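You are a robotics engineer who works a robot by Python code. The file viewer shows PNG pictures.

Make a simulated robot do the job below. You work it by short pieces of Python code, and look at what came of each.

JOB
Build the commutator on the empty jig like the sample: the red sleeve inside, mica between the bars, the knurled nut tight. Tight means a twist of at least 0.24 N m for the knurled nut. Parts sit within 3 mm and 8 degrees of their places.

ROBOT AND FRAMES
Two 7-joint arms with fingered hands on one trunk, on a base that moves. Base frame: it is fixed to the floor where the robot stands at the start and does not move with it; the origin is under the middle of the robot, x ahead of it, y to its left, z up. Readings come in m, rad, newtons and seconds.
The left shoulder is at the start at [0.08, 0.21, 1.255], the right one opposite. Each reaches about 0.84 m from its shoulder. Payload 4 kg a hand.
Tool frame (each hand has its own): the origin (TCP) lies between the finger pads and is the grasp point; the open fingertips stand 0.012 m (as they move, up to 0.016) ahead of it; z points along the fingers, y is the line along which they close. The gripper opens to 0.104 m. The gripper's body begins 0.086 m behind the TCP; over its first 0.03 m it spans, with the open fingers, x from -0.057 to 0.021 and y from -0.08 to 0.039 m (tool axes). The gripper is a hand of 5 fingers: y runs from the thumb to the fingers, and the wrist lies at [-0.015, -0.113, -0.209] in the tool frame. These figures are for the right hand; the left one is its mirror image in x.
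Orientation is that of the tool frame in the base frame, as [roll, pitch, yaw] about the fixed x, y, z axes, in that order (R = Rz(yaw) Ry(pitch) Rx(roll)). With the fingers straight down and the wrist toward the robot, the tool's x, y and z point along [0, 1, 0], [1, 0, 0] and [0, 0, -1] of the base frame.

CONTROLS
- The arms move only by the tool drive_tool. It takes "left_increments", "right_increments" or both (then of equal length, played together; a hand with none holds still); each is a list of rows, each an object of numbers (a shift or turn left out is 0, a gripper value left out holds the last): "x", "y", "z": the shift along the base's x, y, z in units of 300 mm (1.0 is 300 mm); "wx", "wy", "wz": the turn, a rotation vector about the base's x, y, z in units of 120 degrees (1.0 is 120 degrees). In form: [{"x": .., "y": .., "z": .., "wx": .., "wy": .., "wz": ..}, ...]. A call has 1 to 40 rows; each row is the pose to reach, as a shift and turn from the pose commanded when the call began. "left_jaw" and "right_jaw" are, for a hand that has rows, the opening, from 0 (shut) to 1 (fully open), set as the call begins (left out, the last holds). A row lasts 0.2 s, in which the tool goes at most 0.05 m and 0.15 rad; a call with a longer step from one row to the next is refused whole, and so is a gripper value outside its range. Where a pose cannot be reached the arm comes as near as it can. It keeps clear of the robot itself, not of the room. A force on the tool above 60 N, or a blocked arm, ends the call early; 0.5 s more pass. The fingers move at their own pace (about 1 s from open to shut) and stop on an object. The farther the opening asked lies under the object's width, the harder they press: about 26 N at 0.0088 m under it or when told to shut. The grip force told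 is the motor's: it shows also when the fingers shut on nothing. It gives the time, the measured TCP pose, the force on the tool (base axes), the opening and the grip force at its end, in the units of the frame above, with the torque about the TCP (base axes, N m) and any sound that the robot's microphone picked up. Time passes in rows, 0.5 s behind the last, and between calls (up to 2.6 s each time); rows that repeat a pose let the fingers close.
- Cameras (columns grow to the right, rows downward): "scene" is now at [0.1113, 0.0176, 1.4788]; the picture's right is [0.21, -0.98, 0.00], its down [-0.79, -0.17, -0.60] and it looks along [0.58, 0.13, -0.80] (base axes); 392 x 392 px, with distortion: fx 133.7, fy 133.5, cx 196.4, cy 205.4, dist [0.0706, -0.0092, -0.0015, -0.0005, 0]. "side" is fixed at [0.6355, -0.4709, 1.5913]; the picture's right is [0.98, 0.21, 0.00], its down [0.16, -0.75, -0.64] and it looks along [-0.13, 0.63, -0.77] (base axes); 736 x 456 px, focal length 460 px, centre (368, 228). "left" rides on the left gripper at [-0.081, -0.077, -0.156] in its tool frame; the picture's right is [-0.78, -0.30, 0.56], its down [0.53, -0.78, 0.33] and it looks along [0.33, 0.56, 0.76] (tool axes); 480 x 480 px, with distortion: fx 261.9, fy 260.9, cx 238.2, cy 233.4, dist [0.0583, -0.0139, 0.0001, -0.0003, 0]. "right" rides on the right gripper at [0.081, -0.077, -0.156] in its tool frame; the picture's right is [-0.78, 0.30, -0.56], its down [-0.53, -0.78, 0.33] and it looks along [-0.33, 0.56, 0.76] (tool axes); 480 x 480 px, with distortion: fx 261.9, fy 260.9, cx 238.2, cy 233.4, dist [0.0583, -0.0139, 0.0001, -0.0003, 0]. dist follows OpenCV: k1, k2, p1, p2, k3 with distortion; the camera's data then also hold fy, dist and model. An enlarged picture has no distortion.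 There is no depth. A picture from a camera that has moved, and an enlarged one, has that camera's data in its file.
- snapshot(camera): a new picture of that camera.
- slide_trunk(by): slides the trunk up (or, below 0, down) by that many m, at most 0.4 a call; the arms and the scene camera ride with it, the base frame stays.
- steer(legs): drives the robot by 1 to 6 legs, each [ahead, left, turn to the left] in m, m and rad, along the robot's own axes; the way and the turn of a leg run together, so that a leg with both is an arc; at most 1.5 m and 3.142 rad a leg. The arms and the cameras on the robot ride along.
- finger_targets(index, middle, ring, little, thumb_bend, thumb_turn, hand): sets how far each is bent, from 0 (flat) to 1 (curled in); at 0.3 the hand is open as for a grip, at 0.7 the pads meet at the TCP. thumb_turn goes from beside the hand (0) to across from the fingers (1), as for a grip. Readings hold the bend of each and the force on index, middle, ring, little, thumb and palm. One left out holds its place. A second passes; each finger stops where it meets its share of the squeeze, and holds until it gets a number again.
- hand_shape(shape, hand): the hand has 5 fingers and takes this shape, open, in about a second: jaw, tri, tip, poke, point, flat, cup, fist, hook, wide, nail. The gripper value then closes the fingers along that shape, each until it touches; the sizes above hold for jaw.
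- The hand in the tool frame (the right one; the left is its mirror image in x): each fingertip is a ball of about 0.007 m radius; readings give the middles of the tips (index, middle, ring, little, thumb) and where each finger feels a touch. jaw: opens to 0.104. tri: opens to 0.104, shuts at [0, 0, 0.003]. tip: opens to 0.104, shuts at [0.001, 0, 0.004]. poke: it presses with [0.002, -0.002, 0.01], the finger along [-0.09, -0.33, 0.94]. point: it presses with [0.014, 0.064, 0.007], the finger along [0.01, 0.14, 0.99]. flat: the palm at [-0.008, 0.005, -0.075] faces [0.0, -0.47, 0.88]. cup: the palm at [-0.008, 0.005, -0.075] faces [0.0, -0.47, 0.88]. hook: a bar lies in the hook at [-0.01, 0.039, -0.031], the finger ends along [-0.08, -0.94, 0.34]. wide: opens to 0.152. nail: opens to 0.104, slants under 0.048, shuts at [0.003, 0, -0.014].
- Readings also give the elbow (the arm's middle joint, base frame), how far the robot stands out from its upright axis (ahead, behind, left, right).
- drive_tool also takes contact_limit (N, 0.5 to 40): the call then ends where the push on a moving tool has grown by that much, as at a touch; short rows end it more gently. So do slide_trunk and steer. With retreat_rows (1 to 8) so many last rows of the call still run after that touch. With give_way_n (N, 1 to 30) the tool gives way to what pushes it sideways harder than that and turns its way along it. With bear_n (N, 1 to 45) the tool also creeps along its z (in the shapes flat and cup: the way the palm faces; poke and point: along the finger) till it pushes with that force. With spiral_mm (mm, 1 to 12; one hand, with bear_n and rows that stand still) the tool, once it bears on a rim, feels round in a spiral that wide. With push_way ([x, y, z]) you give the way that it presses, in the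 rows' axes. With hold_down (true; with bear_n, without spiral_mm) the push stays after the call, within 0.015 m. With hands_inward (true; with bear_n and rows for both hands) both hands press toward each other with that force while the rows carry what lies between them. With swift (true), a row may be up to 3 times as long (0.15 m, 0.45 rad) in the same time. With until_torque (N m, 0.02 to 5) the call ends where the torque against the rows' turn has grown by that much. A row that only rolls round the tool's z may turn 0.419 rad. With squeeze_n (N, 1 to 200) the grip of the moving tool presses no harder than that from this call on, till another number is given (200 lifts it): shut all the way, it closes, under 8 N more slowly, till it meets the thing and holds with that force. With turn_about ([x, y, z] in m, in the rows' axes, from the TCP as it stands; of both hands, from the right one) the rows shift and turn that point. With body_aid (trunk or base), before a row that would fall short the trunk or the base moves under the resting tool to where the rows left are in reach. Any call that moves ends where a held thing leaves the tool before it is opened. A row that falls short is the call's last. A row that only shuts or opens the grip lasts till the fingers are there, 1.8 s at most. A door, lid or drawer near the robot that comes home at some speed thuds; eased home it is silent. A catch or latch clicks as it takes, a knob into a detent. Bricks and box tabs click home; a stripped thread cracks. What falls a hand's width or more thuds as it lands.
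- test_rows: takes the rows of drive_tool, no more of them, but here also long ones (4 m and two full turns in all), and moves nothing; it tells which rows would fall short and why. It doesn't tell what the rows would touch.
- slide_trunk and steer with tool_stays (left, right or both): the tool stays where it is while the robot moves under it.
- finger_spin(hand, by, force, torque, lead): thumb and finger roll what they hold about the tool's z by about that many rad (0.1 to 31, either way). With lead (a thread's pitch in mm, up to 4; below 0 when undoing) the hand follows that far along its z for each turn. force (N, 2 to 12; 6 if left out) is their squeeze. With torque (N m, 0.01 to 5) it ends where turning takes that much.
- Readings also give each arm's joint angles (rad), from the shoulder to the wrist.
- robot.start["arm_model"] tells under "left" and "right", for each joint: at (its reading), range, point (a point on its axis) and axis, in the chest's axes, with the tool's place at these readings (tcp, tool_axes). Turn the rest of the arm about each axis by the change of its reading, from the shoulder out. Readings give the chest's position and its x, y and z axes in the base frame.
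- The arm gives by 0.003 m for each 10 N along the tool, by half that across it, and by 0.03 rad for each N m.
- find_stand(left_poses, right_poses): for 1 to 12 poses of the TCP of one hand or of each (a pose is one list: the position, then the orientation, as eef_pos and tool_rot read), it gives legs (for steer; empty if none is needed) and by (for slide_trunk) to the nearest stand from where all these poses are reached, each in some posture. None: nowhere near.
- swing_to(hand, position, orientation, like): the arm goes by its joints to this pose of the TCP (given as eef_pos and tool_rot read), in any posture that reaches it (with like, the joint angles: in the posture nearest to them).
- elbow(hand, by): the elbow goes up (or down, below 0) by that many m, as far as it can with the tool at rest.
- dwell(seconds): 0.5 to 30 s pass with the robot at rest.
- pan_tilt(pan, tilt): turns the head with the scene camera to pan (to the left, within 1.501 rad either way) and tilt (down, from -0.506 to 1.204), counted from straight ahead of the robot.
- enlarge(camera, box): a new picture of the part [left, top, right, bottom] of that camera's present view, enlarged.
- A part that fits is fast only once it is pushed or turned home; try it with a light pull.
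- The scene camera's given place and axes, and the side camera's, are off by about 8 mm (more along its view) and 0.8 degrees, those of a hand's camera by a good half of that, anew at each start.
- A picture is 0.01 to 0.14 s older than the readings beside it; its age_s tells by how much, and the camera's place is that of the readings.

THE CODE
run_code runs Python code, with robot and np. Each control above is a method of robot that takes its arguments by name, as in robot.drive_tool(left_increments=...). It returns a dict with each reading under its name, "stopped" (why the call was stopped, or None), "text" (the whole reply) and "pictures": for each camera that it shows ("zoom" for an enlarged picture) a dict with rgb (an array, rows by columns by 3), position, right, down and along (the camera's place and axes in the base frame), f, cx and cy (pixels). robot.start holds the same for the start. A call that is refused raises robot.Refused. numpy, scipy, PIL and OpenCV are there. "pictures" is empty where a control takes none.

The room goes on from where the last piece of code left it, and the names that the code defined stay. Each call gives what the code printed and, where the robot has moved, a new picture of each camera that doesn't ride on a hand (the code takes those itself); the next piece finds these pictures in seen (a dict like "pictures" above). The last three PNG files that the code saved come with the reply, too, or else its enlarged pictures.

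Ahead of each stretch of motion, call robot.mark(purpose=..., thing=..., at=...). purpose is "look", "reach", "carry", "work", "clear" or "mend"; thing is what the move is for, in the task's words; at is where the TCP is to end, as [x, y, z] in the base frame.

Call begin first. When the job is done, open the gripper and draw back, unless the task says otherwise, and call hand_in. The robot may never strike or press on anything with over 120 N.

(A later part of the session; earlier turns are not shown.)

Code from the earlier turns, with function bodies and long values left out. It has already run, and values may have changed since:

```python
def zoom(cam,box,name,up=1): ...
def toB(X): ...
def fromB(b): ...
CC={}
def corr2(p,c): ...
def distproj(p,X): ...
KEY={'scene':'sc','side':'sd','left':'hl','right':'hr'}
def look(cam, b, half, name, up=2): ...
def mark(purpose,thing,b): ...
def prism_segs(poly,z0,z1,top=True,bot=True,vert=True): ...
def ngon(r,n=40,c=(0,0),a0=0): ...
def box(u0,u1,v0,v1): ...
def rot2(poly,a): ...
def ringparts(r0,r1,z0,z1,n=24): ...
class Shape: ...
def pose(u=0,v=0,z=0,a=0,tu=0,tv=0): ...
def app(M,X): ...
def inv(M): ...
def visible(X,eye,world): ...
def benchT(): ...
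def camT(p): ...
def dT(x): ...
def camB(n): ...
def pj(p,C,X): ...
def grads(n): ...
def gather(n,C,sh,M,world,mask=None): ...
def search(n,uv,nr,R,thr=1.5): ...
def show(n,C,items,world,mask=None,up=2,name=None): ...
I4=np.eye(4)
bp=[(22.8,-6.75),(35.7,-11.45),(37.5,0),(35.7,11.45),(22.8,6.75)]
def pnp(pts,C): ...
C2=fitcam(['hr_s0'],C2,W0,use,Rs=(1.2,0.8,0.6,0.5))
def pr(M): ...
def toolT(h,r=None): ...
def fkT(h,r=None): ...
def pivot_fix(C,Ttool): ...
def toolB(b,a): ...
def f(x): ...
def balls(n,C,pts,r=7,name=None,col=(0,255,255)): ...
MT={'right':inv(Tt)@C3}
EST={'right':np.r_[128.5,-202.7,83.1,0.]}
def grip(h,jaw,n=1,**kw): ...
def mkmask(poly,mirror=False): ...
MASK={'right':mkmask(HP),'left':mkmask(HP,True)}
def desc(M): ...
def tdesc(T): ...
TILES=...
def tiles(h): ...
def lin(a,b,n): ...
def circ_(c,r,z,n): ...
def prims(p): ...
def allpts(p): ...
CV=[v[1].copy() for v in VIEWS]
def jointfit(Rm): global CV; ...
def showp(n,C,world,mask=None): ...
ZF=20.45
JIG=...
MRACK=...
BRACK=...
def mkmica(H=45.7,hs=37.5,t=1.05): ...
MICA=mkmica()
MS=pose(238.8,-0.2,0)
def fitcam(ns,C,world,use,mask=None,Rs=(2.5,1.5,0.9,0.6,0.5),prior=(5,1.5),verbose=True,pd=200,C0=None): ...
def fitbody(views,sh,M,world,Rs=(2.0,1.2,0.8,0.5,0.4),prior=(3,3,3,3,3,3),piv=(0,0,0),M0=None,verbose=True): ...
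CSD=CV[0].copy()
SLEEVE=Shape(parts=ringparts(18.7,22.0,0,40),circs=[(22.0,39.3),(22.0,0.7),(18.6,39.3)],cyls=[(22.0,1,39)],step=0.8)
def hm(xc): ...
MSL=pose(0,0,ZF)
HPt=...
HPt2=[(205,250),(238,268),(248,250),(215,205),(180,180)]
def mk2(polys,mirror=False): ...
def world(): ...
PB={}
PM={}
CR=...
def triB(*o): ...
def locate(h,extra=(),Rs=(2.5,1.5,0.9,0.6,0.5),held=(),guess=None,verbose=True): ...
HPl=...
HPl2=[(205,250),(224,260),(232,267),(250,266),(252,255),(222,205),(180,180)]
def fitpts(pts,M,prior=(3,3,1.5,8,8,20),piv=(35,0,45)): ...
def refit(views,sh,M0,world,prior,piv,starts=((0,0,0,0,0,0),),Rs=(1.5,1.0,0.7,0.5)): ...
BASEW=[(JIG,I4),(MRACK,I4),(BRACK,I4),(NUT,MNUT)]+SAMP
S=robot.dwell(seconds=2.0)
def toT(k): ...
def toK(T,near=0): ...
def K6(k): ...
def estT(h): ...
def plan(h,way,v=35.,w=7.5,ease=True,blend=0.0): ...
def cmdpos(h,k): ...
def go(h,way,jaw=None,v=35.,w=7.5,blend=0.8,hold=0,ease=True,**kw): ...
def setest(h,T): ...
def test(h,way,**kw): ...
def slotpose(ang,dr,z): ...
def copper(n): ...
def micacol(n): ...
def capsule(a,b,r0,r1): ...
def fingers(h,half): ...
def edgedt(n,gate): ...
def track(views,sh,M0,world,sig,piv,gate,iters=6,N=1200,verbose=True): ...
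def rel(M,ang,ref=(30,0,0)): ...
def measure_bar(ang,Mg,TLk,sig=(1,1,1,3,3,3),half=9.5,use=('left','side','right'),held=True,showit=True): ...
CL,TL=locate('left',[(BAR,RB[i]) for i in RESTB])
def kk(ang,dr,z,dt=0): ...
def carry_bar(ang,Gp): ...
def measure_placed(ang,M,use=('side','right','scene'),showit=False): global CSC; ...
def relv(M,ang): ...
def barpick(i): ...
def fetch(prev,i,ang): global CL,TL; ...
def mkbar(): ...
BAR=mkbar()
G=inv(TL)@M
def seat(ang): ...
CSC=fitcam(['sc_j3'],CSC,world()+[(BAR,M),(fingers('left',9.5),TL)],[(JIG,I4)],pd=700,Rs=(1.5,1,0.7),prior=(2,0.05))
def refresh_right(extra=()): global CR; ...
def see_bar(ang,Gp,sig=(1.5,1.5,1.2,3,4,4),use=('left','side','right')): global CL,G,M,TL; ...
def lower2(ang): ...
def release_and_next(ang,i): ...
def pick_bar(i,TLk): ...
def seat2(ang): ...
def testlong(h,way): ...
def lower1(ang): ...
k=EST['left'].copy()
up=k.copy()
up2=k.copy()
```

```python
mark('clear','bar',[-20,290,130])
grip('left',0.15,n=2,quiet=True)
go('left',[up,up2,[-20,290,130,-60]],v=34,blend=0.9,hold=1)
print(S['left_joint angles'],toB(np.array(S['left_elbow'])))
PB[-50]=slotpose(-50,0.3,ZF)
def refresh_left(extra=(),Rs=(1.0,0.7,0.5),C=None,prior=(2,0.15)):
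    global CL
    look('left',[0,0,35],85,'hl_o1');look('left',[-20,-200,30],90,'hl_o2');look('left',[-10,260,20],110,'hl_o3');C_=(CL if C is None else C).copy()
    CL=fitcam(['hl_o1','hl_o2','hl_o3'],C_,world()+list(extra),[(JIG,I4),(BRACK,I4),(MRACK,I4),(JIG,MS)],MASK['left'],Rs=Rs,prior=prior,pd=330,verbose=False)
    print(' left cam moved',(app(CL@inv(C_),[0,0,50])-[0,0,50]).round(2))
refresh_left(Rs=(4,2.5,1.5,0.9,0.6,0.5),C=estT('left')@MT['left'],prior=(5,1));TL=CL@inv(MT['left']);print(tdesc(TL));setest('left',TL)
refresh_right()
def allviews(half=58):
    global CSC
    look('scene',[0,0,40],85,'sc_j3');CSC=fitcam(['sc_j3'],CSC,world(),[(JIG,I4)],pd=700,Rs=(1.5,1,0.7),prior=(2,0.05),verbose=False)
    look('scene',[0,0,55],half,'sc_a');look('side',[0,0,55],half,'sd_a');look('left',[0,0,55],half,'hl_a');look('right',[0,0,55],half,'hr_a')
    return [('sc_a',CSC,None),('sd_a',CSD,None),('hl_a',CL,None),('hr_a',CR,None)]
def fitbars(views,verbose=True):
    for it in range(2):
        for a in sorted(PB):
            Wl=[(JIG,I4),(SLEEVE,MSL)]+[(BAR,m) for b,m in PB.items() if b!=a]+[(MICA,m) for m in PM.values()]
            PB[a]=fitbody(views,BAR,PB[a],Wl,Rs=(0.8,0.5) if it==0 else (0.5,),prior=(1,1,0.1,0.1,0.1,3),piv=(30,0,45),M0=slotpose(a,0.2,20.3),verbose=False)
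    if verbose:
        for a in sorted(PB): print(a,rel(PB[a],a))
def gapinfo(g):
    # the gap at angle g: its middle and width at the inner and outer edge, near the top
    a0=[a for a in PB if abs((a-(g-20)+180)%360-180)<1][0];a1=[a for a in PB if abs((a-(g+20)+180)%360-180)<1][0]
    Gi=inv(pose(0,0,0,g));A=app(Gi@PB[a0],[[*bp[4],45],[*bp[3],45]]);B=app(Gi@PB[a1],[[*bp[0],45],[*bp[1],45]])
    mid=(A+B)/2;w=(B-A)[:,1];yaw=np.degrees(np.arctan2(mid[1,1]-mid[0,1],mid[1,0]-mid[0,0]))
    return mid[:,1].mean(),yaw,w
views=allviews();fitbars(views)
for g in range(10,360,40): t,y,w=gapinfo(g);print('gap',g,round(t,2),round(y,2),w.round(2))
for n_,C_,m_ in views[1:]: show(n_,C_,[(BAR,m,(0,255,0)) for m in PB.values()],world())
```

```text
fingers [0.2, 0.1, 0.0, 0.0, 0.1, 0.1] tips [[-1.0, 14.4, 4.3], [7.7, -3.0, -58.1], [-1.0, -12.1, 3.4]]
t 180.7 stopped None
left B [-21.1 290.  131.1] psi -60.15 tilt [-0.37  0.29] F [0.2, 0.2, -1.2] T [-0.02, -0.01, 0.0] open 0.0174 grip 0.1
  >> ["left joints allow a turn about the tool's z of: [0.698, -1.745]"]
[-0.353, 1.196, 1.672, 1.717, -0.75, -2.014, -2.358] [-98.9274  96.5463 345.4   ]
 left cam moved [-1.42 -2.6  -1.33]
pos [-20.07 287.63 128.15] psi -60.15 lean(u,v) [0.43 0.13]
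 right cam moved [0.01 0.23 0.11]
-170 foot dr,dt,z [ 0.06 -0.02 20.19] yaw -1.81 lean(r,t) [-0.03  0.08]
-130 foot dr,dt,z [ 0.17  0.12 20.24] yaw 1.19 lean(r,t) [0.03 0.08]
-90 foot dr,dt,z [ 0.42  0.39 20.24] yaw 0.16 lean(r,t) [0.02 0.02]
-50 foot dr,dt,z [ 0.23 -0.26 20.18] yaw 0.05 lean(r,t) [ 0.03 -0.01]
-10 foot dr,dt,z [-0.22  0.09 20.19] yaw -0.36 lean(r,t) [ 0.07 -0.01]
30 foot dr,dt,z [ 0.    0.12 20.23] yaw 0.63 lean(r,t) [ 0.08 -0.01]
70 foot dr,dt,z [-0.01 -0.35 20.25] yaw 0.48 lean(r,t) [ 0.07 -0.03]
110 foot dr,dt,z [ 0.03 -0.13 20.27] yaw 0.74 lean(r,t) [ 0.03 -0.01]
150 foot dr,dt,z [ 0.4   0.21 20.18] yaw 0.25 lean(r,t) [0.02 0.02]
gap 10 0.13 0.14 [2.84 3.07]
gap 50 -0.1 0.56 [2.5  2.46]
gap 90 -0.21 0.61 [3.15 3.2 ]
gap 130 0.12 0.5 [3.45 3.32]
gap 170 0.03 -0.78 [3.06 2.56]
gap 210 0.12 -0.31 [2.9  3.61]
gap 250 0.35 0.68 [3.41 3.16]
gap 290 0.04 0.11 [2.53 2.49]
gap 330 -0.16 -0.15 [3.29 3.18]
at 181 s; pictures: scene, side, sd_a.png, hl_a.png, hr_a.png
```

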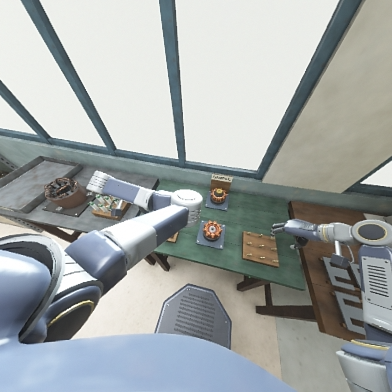

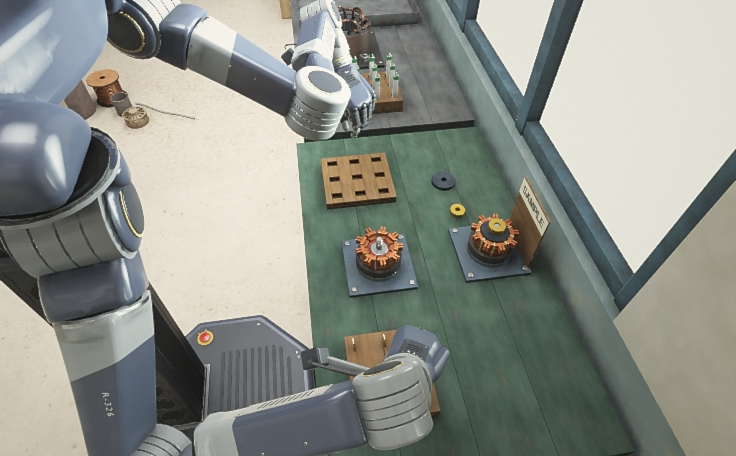

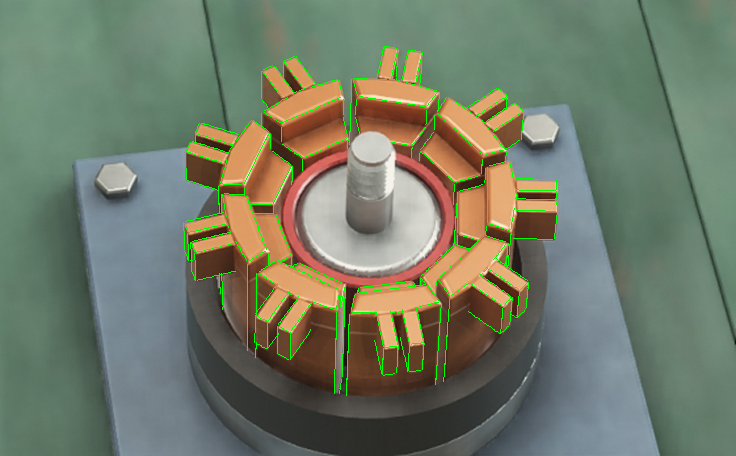

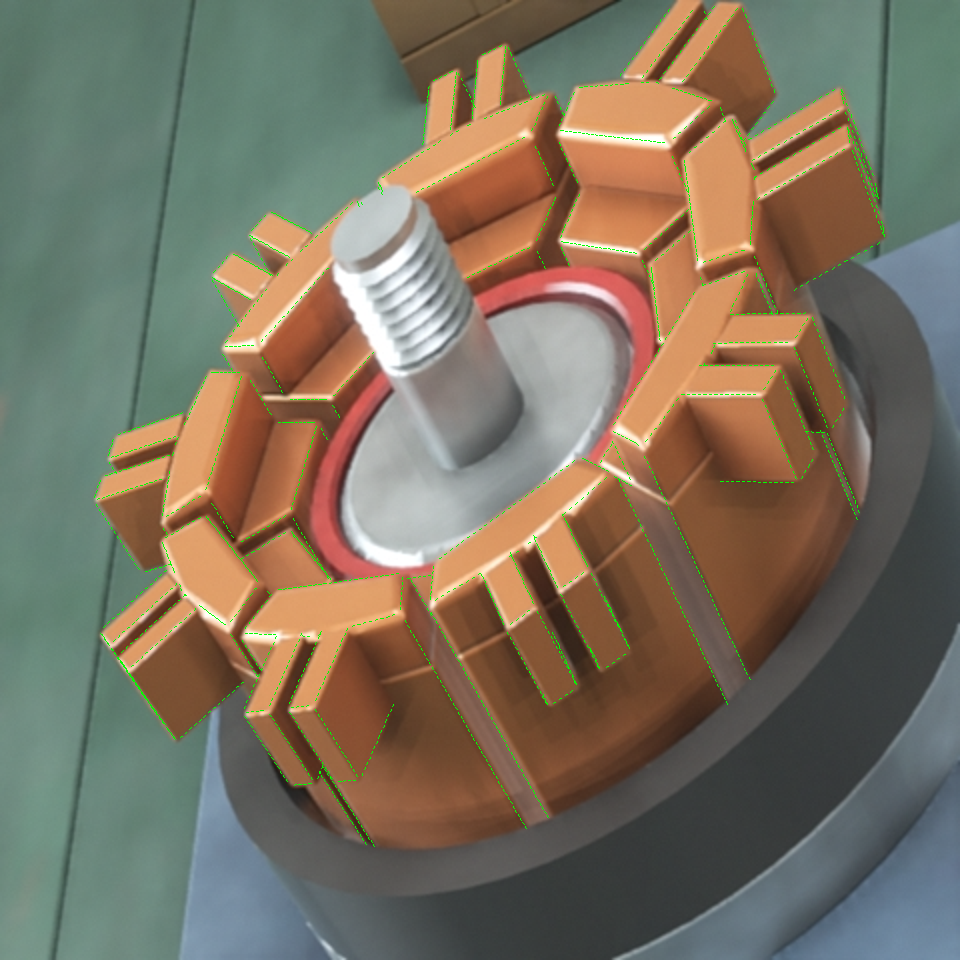

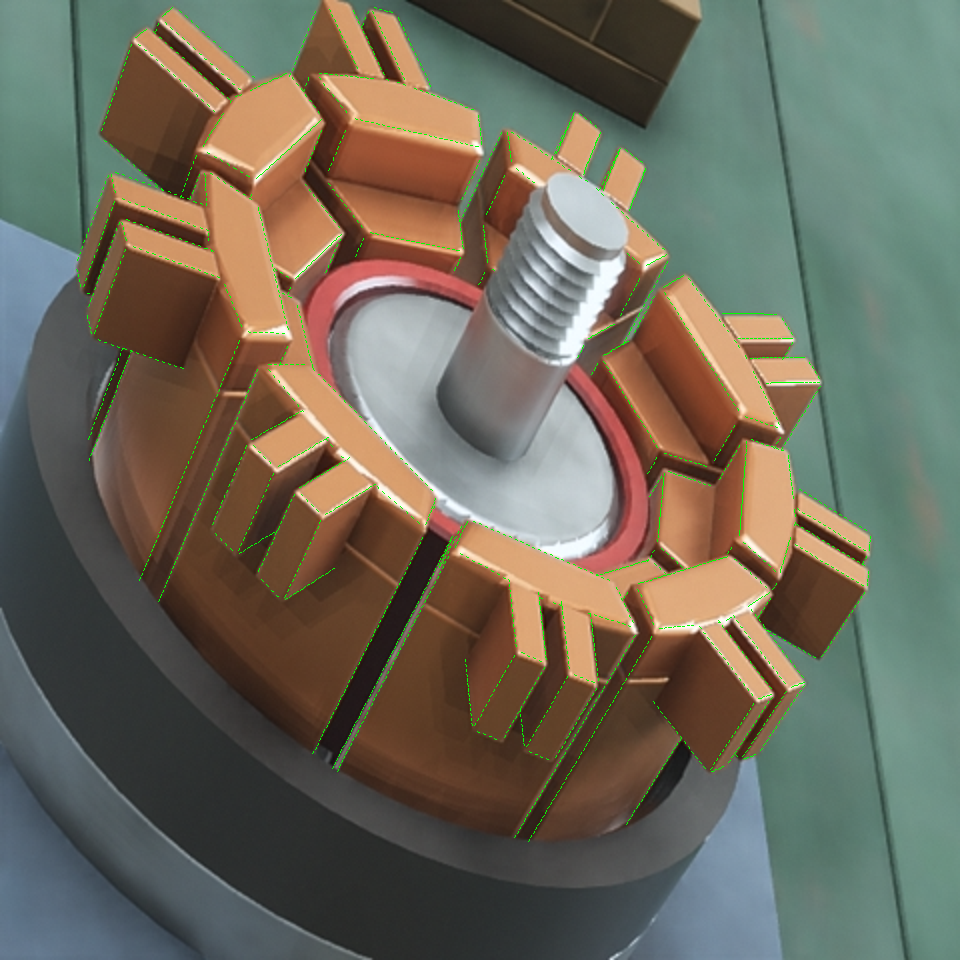

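```python
RM=[pose(u,v+37.7,4.3,-90) for v in (-191.8,-246.55,-301.3) for u in (-74.5,-19.75,35.0)]
RESTM=list(range(9))
look('scene',[-20,-240,35],90,'sc_m');look('right',[-20,-200,35],75,'hr_m');look('left',[-20,-240,35],85,'hl_m')
mv=[('sd_mica',CSD,None),('sd_mica2',CSD,None),('hr_mica',CV[3],None),('sc_m',CSC,None),('hr_s0',C2,None)]
C2=fitcam(['hr_s0'],C2,BASEW,[(MRACK,I4)],Rs=(1,0.6),prior=(1,0.2));mv=mv[:4]
for i in range(9):
    RM[i]=track(mv,MICA,RM[i],[(MRACK,I4)],(0.6,0.6,0.4,2,1.5,2),(30,0,14),micacol,verbose=False)
    print(i,desc(RM[i]),'tab',app(RM[i],[34,0,42.5]).round(2))
for n_,C_,m_ in [mv[0],mv[2],mv[3]]: show(n_,C_,[(MICA,m) for m in RM],[(MRACK,I4)]+[(MICA,m) for m in RM],name='a_'+n_)
```

```text
['hr_s0'] n 195 med 0.15 shift [ 0.03 -0.08 -0.73 -0.05  0.02 -0.01]
0 pos [ -74.77 -154.22    4.03] yaw -89.85 lean(u,v) [-2.21  0.39] tab [ -76.32 -187.93   46.73]
1 pos [ -19.54 -154.7     3.53] yaw -90.46 lean(u,v) [-2.33  1.07] tab [ -21.54 -187.9    46.61]
2 pos [  34.79 -154.34    3.95] yaw -89.81 lean(u,v) [-2.4   0.62] tab [  33.12 -187.88   46.78]
3 pos [ -74.73 -209.28    3.93] yaw -89.87 lean(u,v) [-2.29  0.68] tab [ -76.35 -242.77   46.8 ]
4 pos [ -19.82 -209.34    3.77] yaw -90.23 lean(u,v) [-2.14  0.73] tab [ -21.55 -242.8    46.67]
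5 pos [  34.74 -209.46    3.72] yaw -89.92 lean(u,v) [-2.2   0.94] tab [  33.16 -242.75   46.74]
6 pos [ -74.77 -264.19    3.87] yaw -89.85 lean(u,v) [-2.24  0.76] tab [ -76.35 -297.63   46.79]
7 pos [ -20.17 -264.09    3.96] yaw -89.74 lean(u,v) [-2.16  0.67] tab [ -21.62 -297.6    46.82]
8 pos [  34.15 -263.86    4.13] yaw -89.45 lean(u,v) [-1.83  0.32] tab [  33.12 -297.62   46.81]
at 181 s; pictures: a_sd_mica.png, a_hr_mica.png, a_sc_m.png
```

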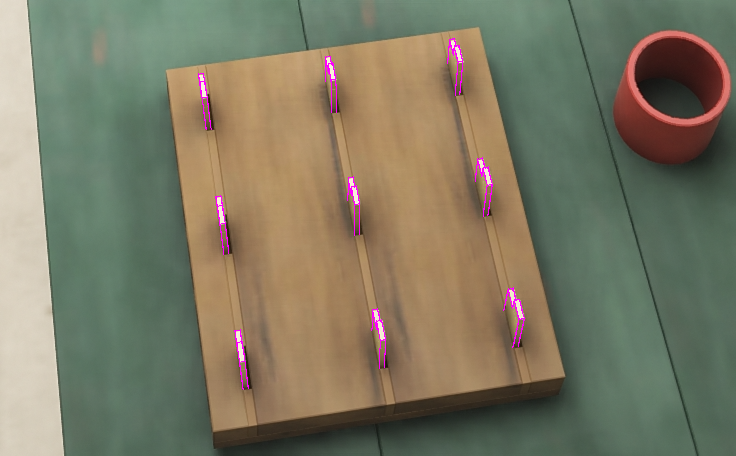

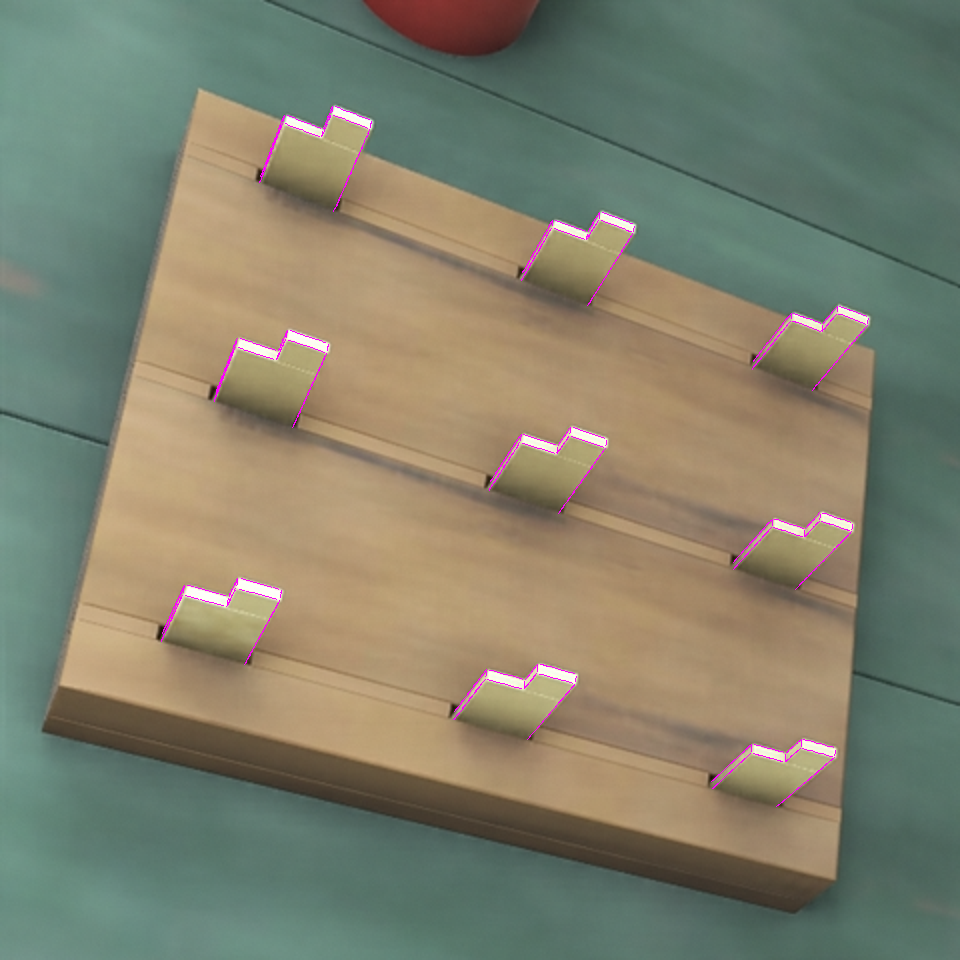

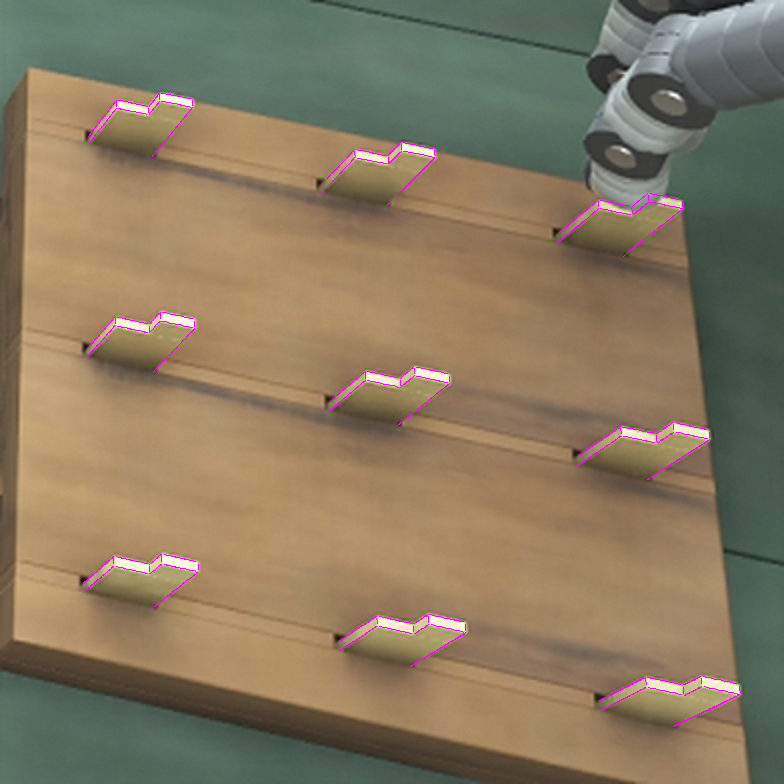

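```python
setest('right',CR@inv(MT['right']));print(EST['right'],S['right_joint angles'])
def micapick(i): return np.array([[-76.0,-21.25,33.45][i%3],[-187.9,-242.8,-297.6][i//3],50.0])
def gp(g,z,r=34): return [r*np.cos(np.radians(g)),r*np.sin(np.radians(g)),z]
for g,i,ps,pl in [(250,0,0,-20),(290,1,0,20),(330,2,0,60),(10,3,0,100),(50,4,0,140),(90,5,0,180),(210,6,0,-60),(170,6,0,-100),(130,6,0,-140),(130,6,180,40),(170,7,180,80),(210,8,180,120),(210,3,180,120),(90,0,180,0)]:
    p=micapick(i)
    print(g,i,ps,pl,testlong('right',[[p[0],p[1],110,ps],[*p,ps],[p[0],p[1],110,ps],[*gp(g,150,41),pl],[*gp(g,80),pl]])[:260])
```

```text
[ -17.7167 -289.969   130.3467   59.8803    0.0182   -0.2472] [1.422, 0.71, -1.201, 1.724, 1.264, -1.576, -0.969]
10
250 0 0 -20 every row is in reach
10
290 1 0 20 every row is in reach
12
330 2 0 60 every row is in reach
15
10 3 0 100 every row is in reach
17
50 4 0 140 every row is in reach
20
90 5 0 180 every row is in reach
12
210 6 0 -60 right hand would fall short: row 11, 12 (row 11: the arm would meet the other arm; short by 0.044 m and 0.157 rad; the last pose is in reach with the trunk moved by 0.05 m; with body_aid the robot looks for a place from which the rows are in reach)
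15
170 6 0 -100 right hand would fall short: row 12, 13, 14, 15 (row 12: the arm would meet the other arm; short by 0.018 m and 0.105 rad; the last pose is in reach with the trunk moved by 0.05 m; with body_aid the robot looks for a place from which the rows are in reach)
17
130 6 0 -140 right hand would fall short: row 13, 14, 15, 16, 17 (row 13: the arm would meet the other arm; short by 0.034 m and 0.244 rad; another posture of the arm reaches the last pose; with body_aid the robot looks for a place from which the rows are in reach)
22
130 6 180 40 every row is in reach
19
170 7 180 80 every row is in reach
16
210 8 180 120 every row is in reach
16
210 3 180 120 every row is in reach
25
90 0 180 0 right hand would fall short: row 24, 25 (row 24: the arm would meet the other arm; short by 0.007 m and 0.087 rad; the last pose is in reach with the trunk moved by 0.05 m; with body_aid the robot looks for a place from which the rows are in reach)
at 181 s; pictures: scene, side
```

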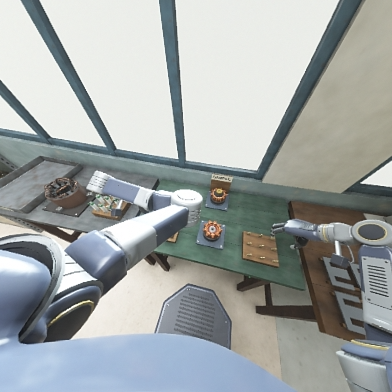

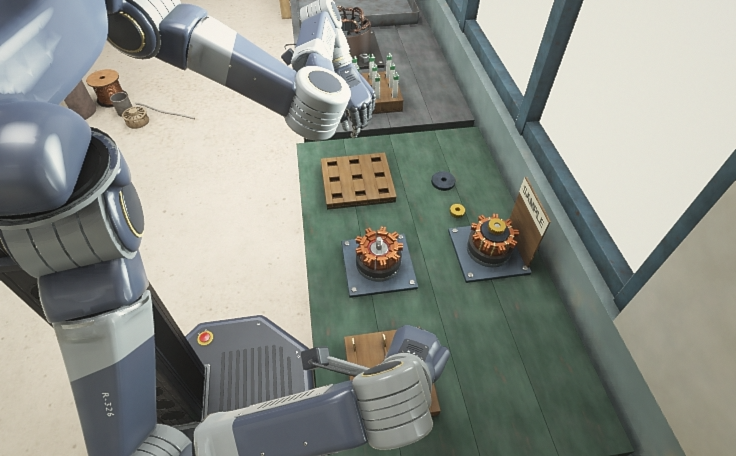

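```python
def world(): return BASEW+[(SLEEVE,MSL)]+[(MICA,RM[i]) for i in RESTM]+[(BAR,m) for m in PB.values()]+[(MICA,m) for m in PM.values()]
MASK['right']=mk2([HPt,HPt2,HPl,HPl2],True)
p=micapick(1)
mark('reach','mica',p)
S=robot.hand_shape(shape='tip',hand='right')
go('right',[[p[0],p[1]-10,105,8],[p[0],p[1],70,0]],jaw=0.16,blend=1.0,hold=1)
print(S['right_fingertips'])
TILES['right']=[[0,0,240,170],[0,90,180,310],[110,200,340,450],[0,260,200,480]]
CR,TR=locate('right',[(MICA,RM[i]) for i in RESTM])
refresh_left()
tp=np.array(S['right_fingertips'])[[0,4]]*1000
c=[p[0],p[1],60]
look('right',c,35,'hr_b1');look('side',c,45,'sd_b1');look('left',c,45,'hl_b1')
balls('hr_b1',CR,app(TR,tp));balls('sd_b1',CSD,app(TR,tp));balls('hl_b1',CL,app(TR,tp))
```

```text
t 184.1 stopped None
right B [ -20.9 -187.5   71.5] psi 0.01 tilt [-0.32 -0.17] F [0.2, 0.2, -0.3] T [-0.02, 0.0, -0.01] open 0.0144 grip 0.0
  >> ["right joints allow a turn about the tool's z of: [1.571, -4.014]"]
[[0.0003, 0.0145, 0.0037], [-0.0094, -0.0049, -0.0468], [-0.0246, -0.0065, -0.0554], [-0.0361, -0.0089, -0.0619], [0.0001, -0.0159, 0.0033]]
['hr_t0', 'hr_t1', 'hr_t2', 'hr_t3'] n 3013 med 0.53 shift [-1.14 -1.43 -0.36 -0.18  0.02 -0.25]
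right pos [ -20.65 -186.19   70.27] psi 0.09 lean(u,v) [0.21 0.2 ] EST [ -21.25 -187.9    70.      0.      0.      0.  ]
 left cam moved [0.41 0.41 0.31]
Traceback (most recent call last):
  File "code83", line 14, in <module>
    look('right',c,35,'hr_b1');look('side',c,45,'sd_b1');look('left',c,45,'hl_b1')
                                                         ~~~~^^^^^^^^^^^^^^^^^^^^^
  File "code21", line 30, in look
    return zoom(cam,box,name,up if cam!='side' else 1)
  File "code3", line 7, in zoom
    r=robot.enlarge(camera=cam,box=[float(b) for b in box]); p=r['pictures']['zoom']; P[name]=p
Refused: -3.486015227266325 is not a number from 0 to 480
at 184 s; pictures: scene, side, hl_o3.png, hr_b1.png, sd_b1.png
```

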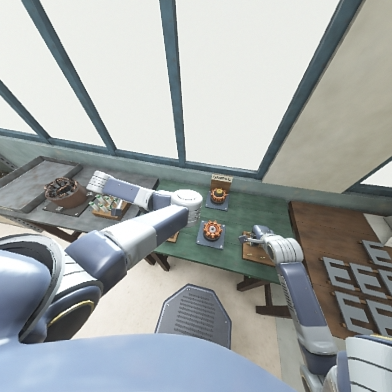

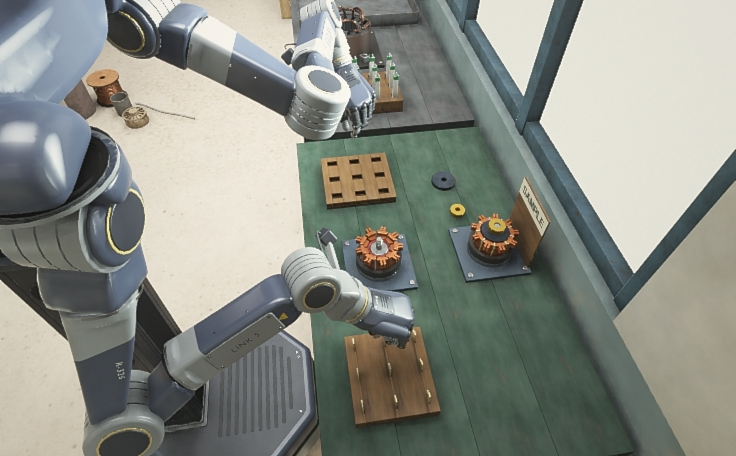

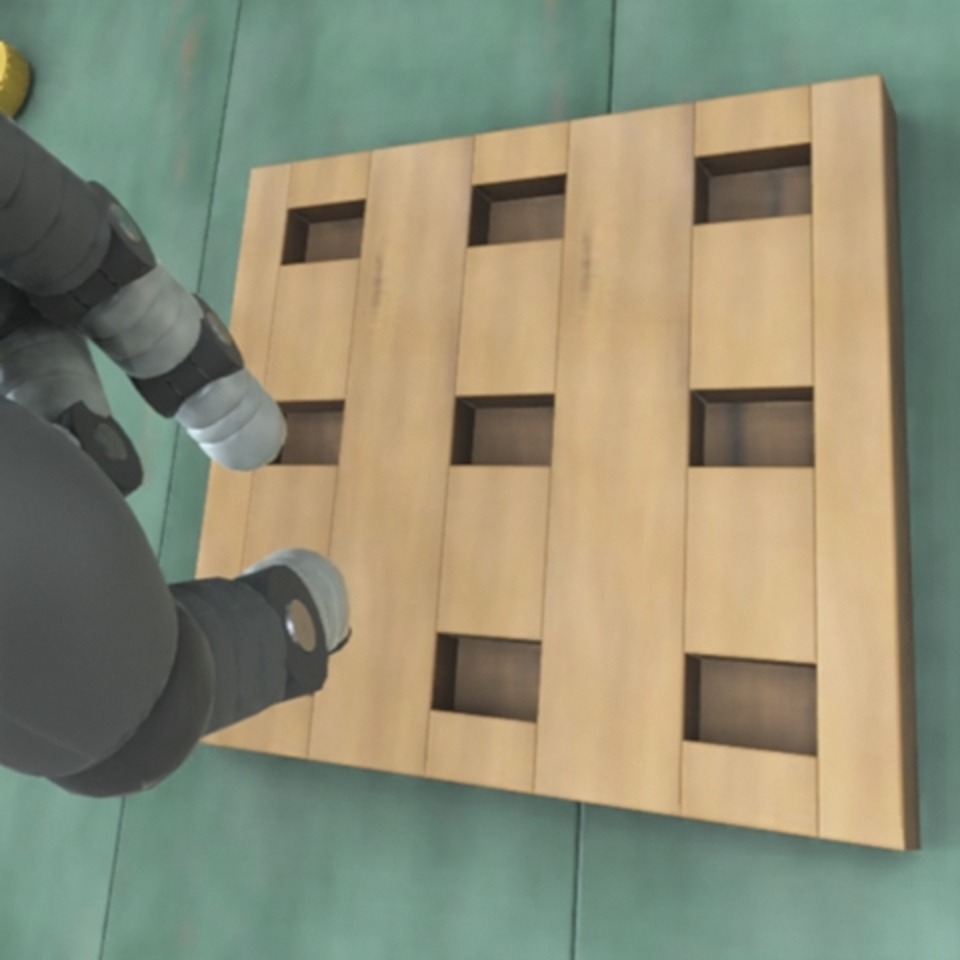

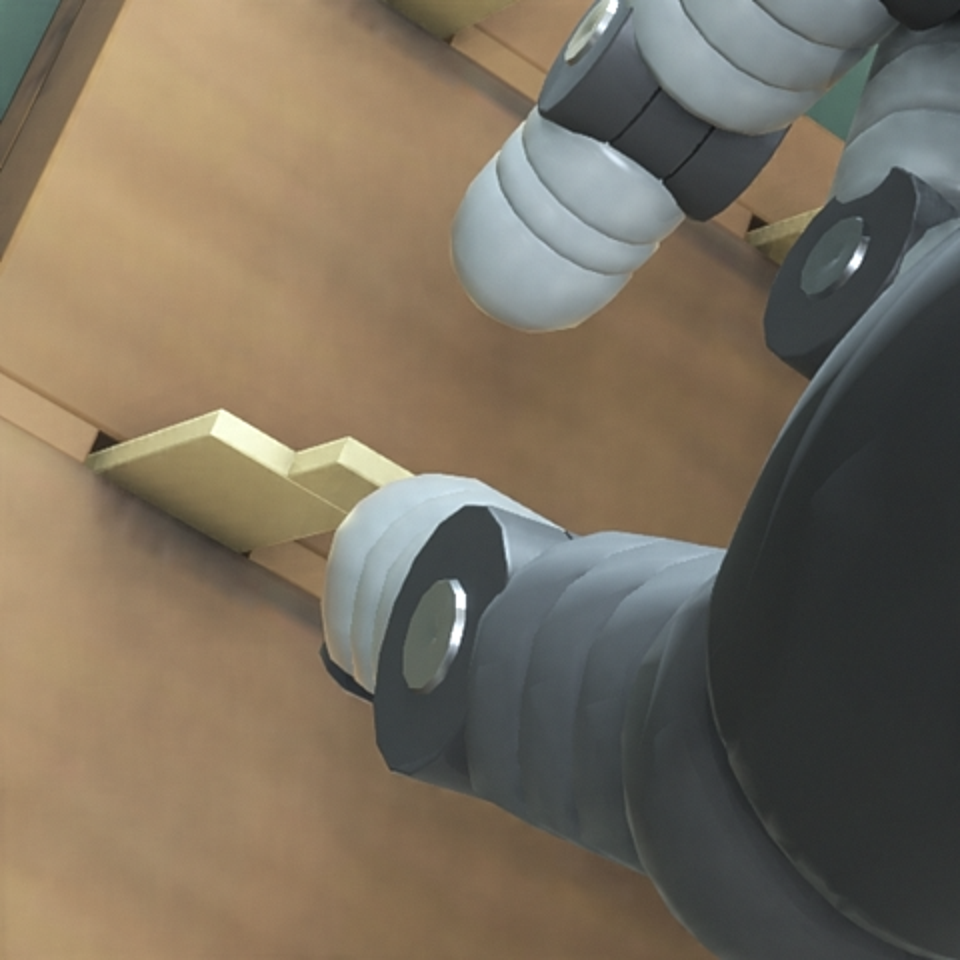

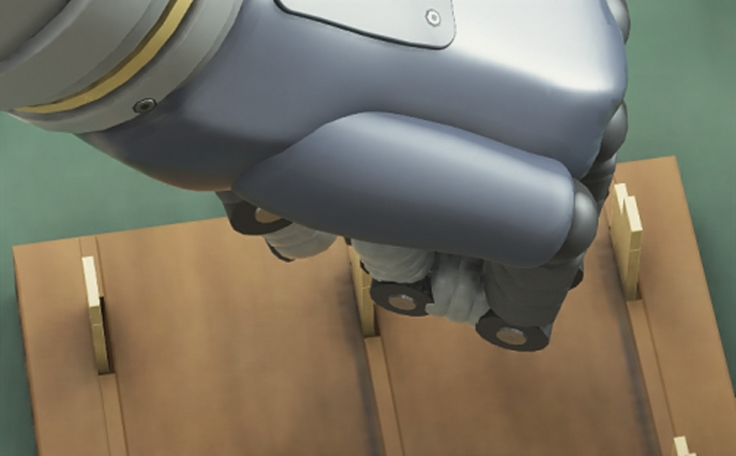

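```python
def look(cam,b,half,name,up=2):
    p=corr2(robot.snapshot(camera=cam)['pictures'][cam],CC[KEY[cam]]);X=fromB(np.array(b,float))
    dep=(X-p['position'])@p['along']
    if dep<0.03: return None
    c=distproj(p,X);w=p['f']*half/1000/dep;H,W=p['rgb'].shape[:2]
    bx=[max(0,c[0]-w),max(0,c[1]-w),min(W,c[0]+w),min(H,c[1]+w)]
    if bx[2]-bx[0]<0.6*w or bx[3]-bx[1]<0.6*w: return None
    return zoom(cam,bx,name,up if cam!='side' else 1)
def refresh_scene(extra=()):
    global CSC
    look('scene',[0,0,40],85,'sc_j3');look('scene',[-20,-240,20],100,'sc_j4');C_=CSC.copy()
    CSC=fitcam(['sc_j3','sc_j4'],CSC,world()+list(extra),[(JIG,I4),(MRACK,I4)],pd=700,Rs=(1.5,1,0.7),prior=(2,0.05),verbose=False)
    print(' scene cam moved',(app(CSC@inv(C_),[0,0,50])-[0,0,50]).round(2))
refresh_scene([(fingers('right',15),TR)])
look('scene',c,45,'sc_b1')
balls('hr_b1',CR,app(TR,tp));balls('sd_b1',CSD,app(TR,tp));balls('sc_b1',CSC,app(TR,tp))
```

```text
scene cam moved [-0.17  0.44  0.53]
at 184 s; pictures: hr_b1.png, sd_b1.png, sc_b1.png
```

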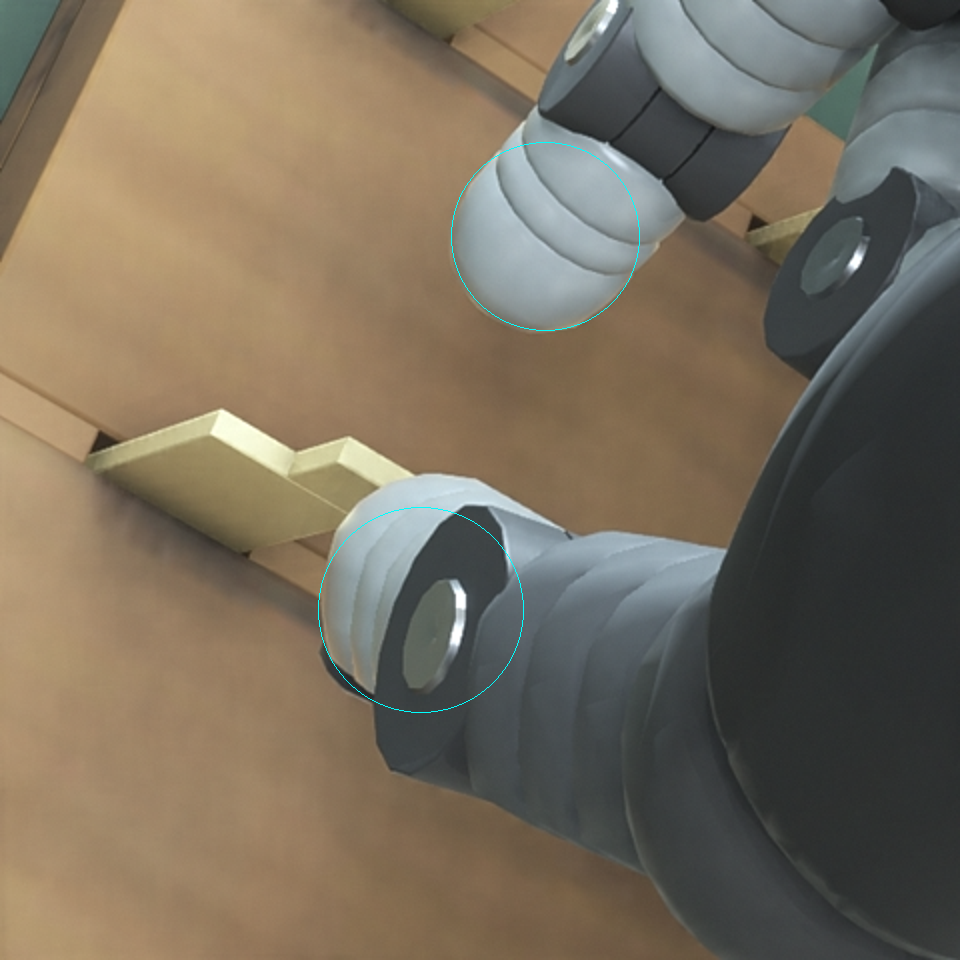

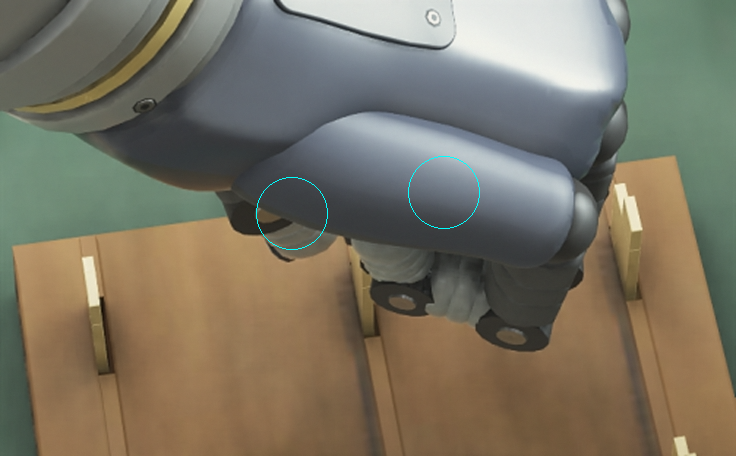

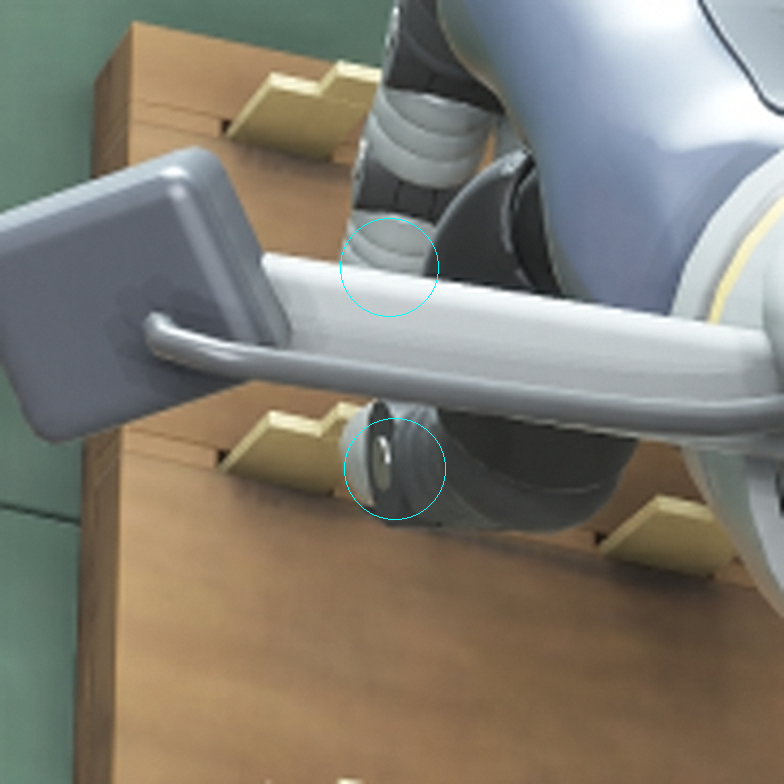

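```python
setest('right',TR)
p=micapick(1)+[-0.3,0,0.2]
go('right',[[p[0],p[1],63],[*p]],v=8,blend=0.4,hold=1)
grip('right',0.004,n=3,squeeze_n=5);print(S.get('right_touch'))
RESTM.remove(1)
CR,TR=locate('right',[(MICA,RM[i]) for i in RESTM])
look('right',[p[0],p[1],38],28,'hr_b1');look('scene',[p[0],p[1],38],40,'sc_b1');look('side',[p[0],p[1],38],40,'sd_b1')
```

```text
t 186.1 stopped None
right B [ -22.8 -189.7   52. ] psi 0.24 tilt [0.03 0.06] F [-0.3, -0.3, -0.4] T [0.01, -0.01, 0.02] open 0.0143 grip 0.1
  >> ["right joints allow a turn about the tool's z of: [1.571, -4.014]"]
t 187.6 stopped None
right B [ -22.7 -189.7   52. ] psi 0.24 tilt [0.15 0.06] F [-0.1, 0.1, -0.8] T [-0.01, -0.01, -0.01] open 0.0 grip 4.5
  >> ["right joints allow a turn about the tool's z of: [1.571, -4.014]"]
  fingers [5.0, 0.0, 0.0, 0.0, 4.4, 0.1] tips [[2.5, 4.6, 3.5], [-9.0, -3.7, -53.7], [-0.2, -7.9, 2.7]]
[[0.0016, 0.0003, 0.0048], None, None, None, [0.0, -0.0013, 0.0018]]
['hr_t0', 'hr_t1', 'hr_t2', 'hr_t3'] n 2523 med 0.47 shift [-0.05  0.79 -1.06  0.16  0.14  0.05]
right pos [ -22.75 -187.93   50.63] psi 0.00 lean(u,v) [-0.22  0.04] EST [ -21.55 -187.9    50.2     0.      0.      0.  ]
at 188 s; pictures: scene, side, hr_b1.png, sc_b1.png, sd_b1.png
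```

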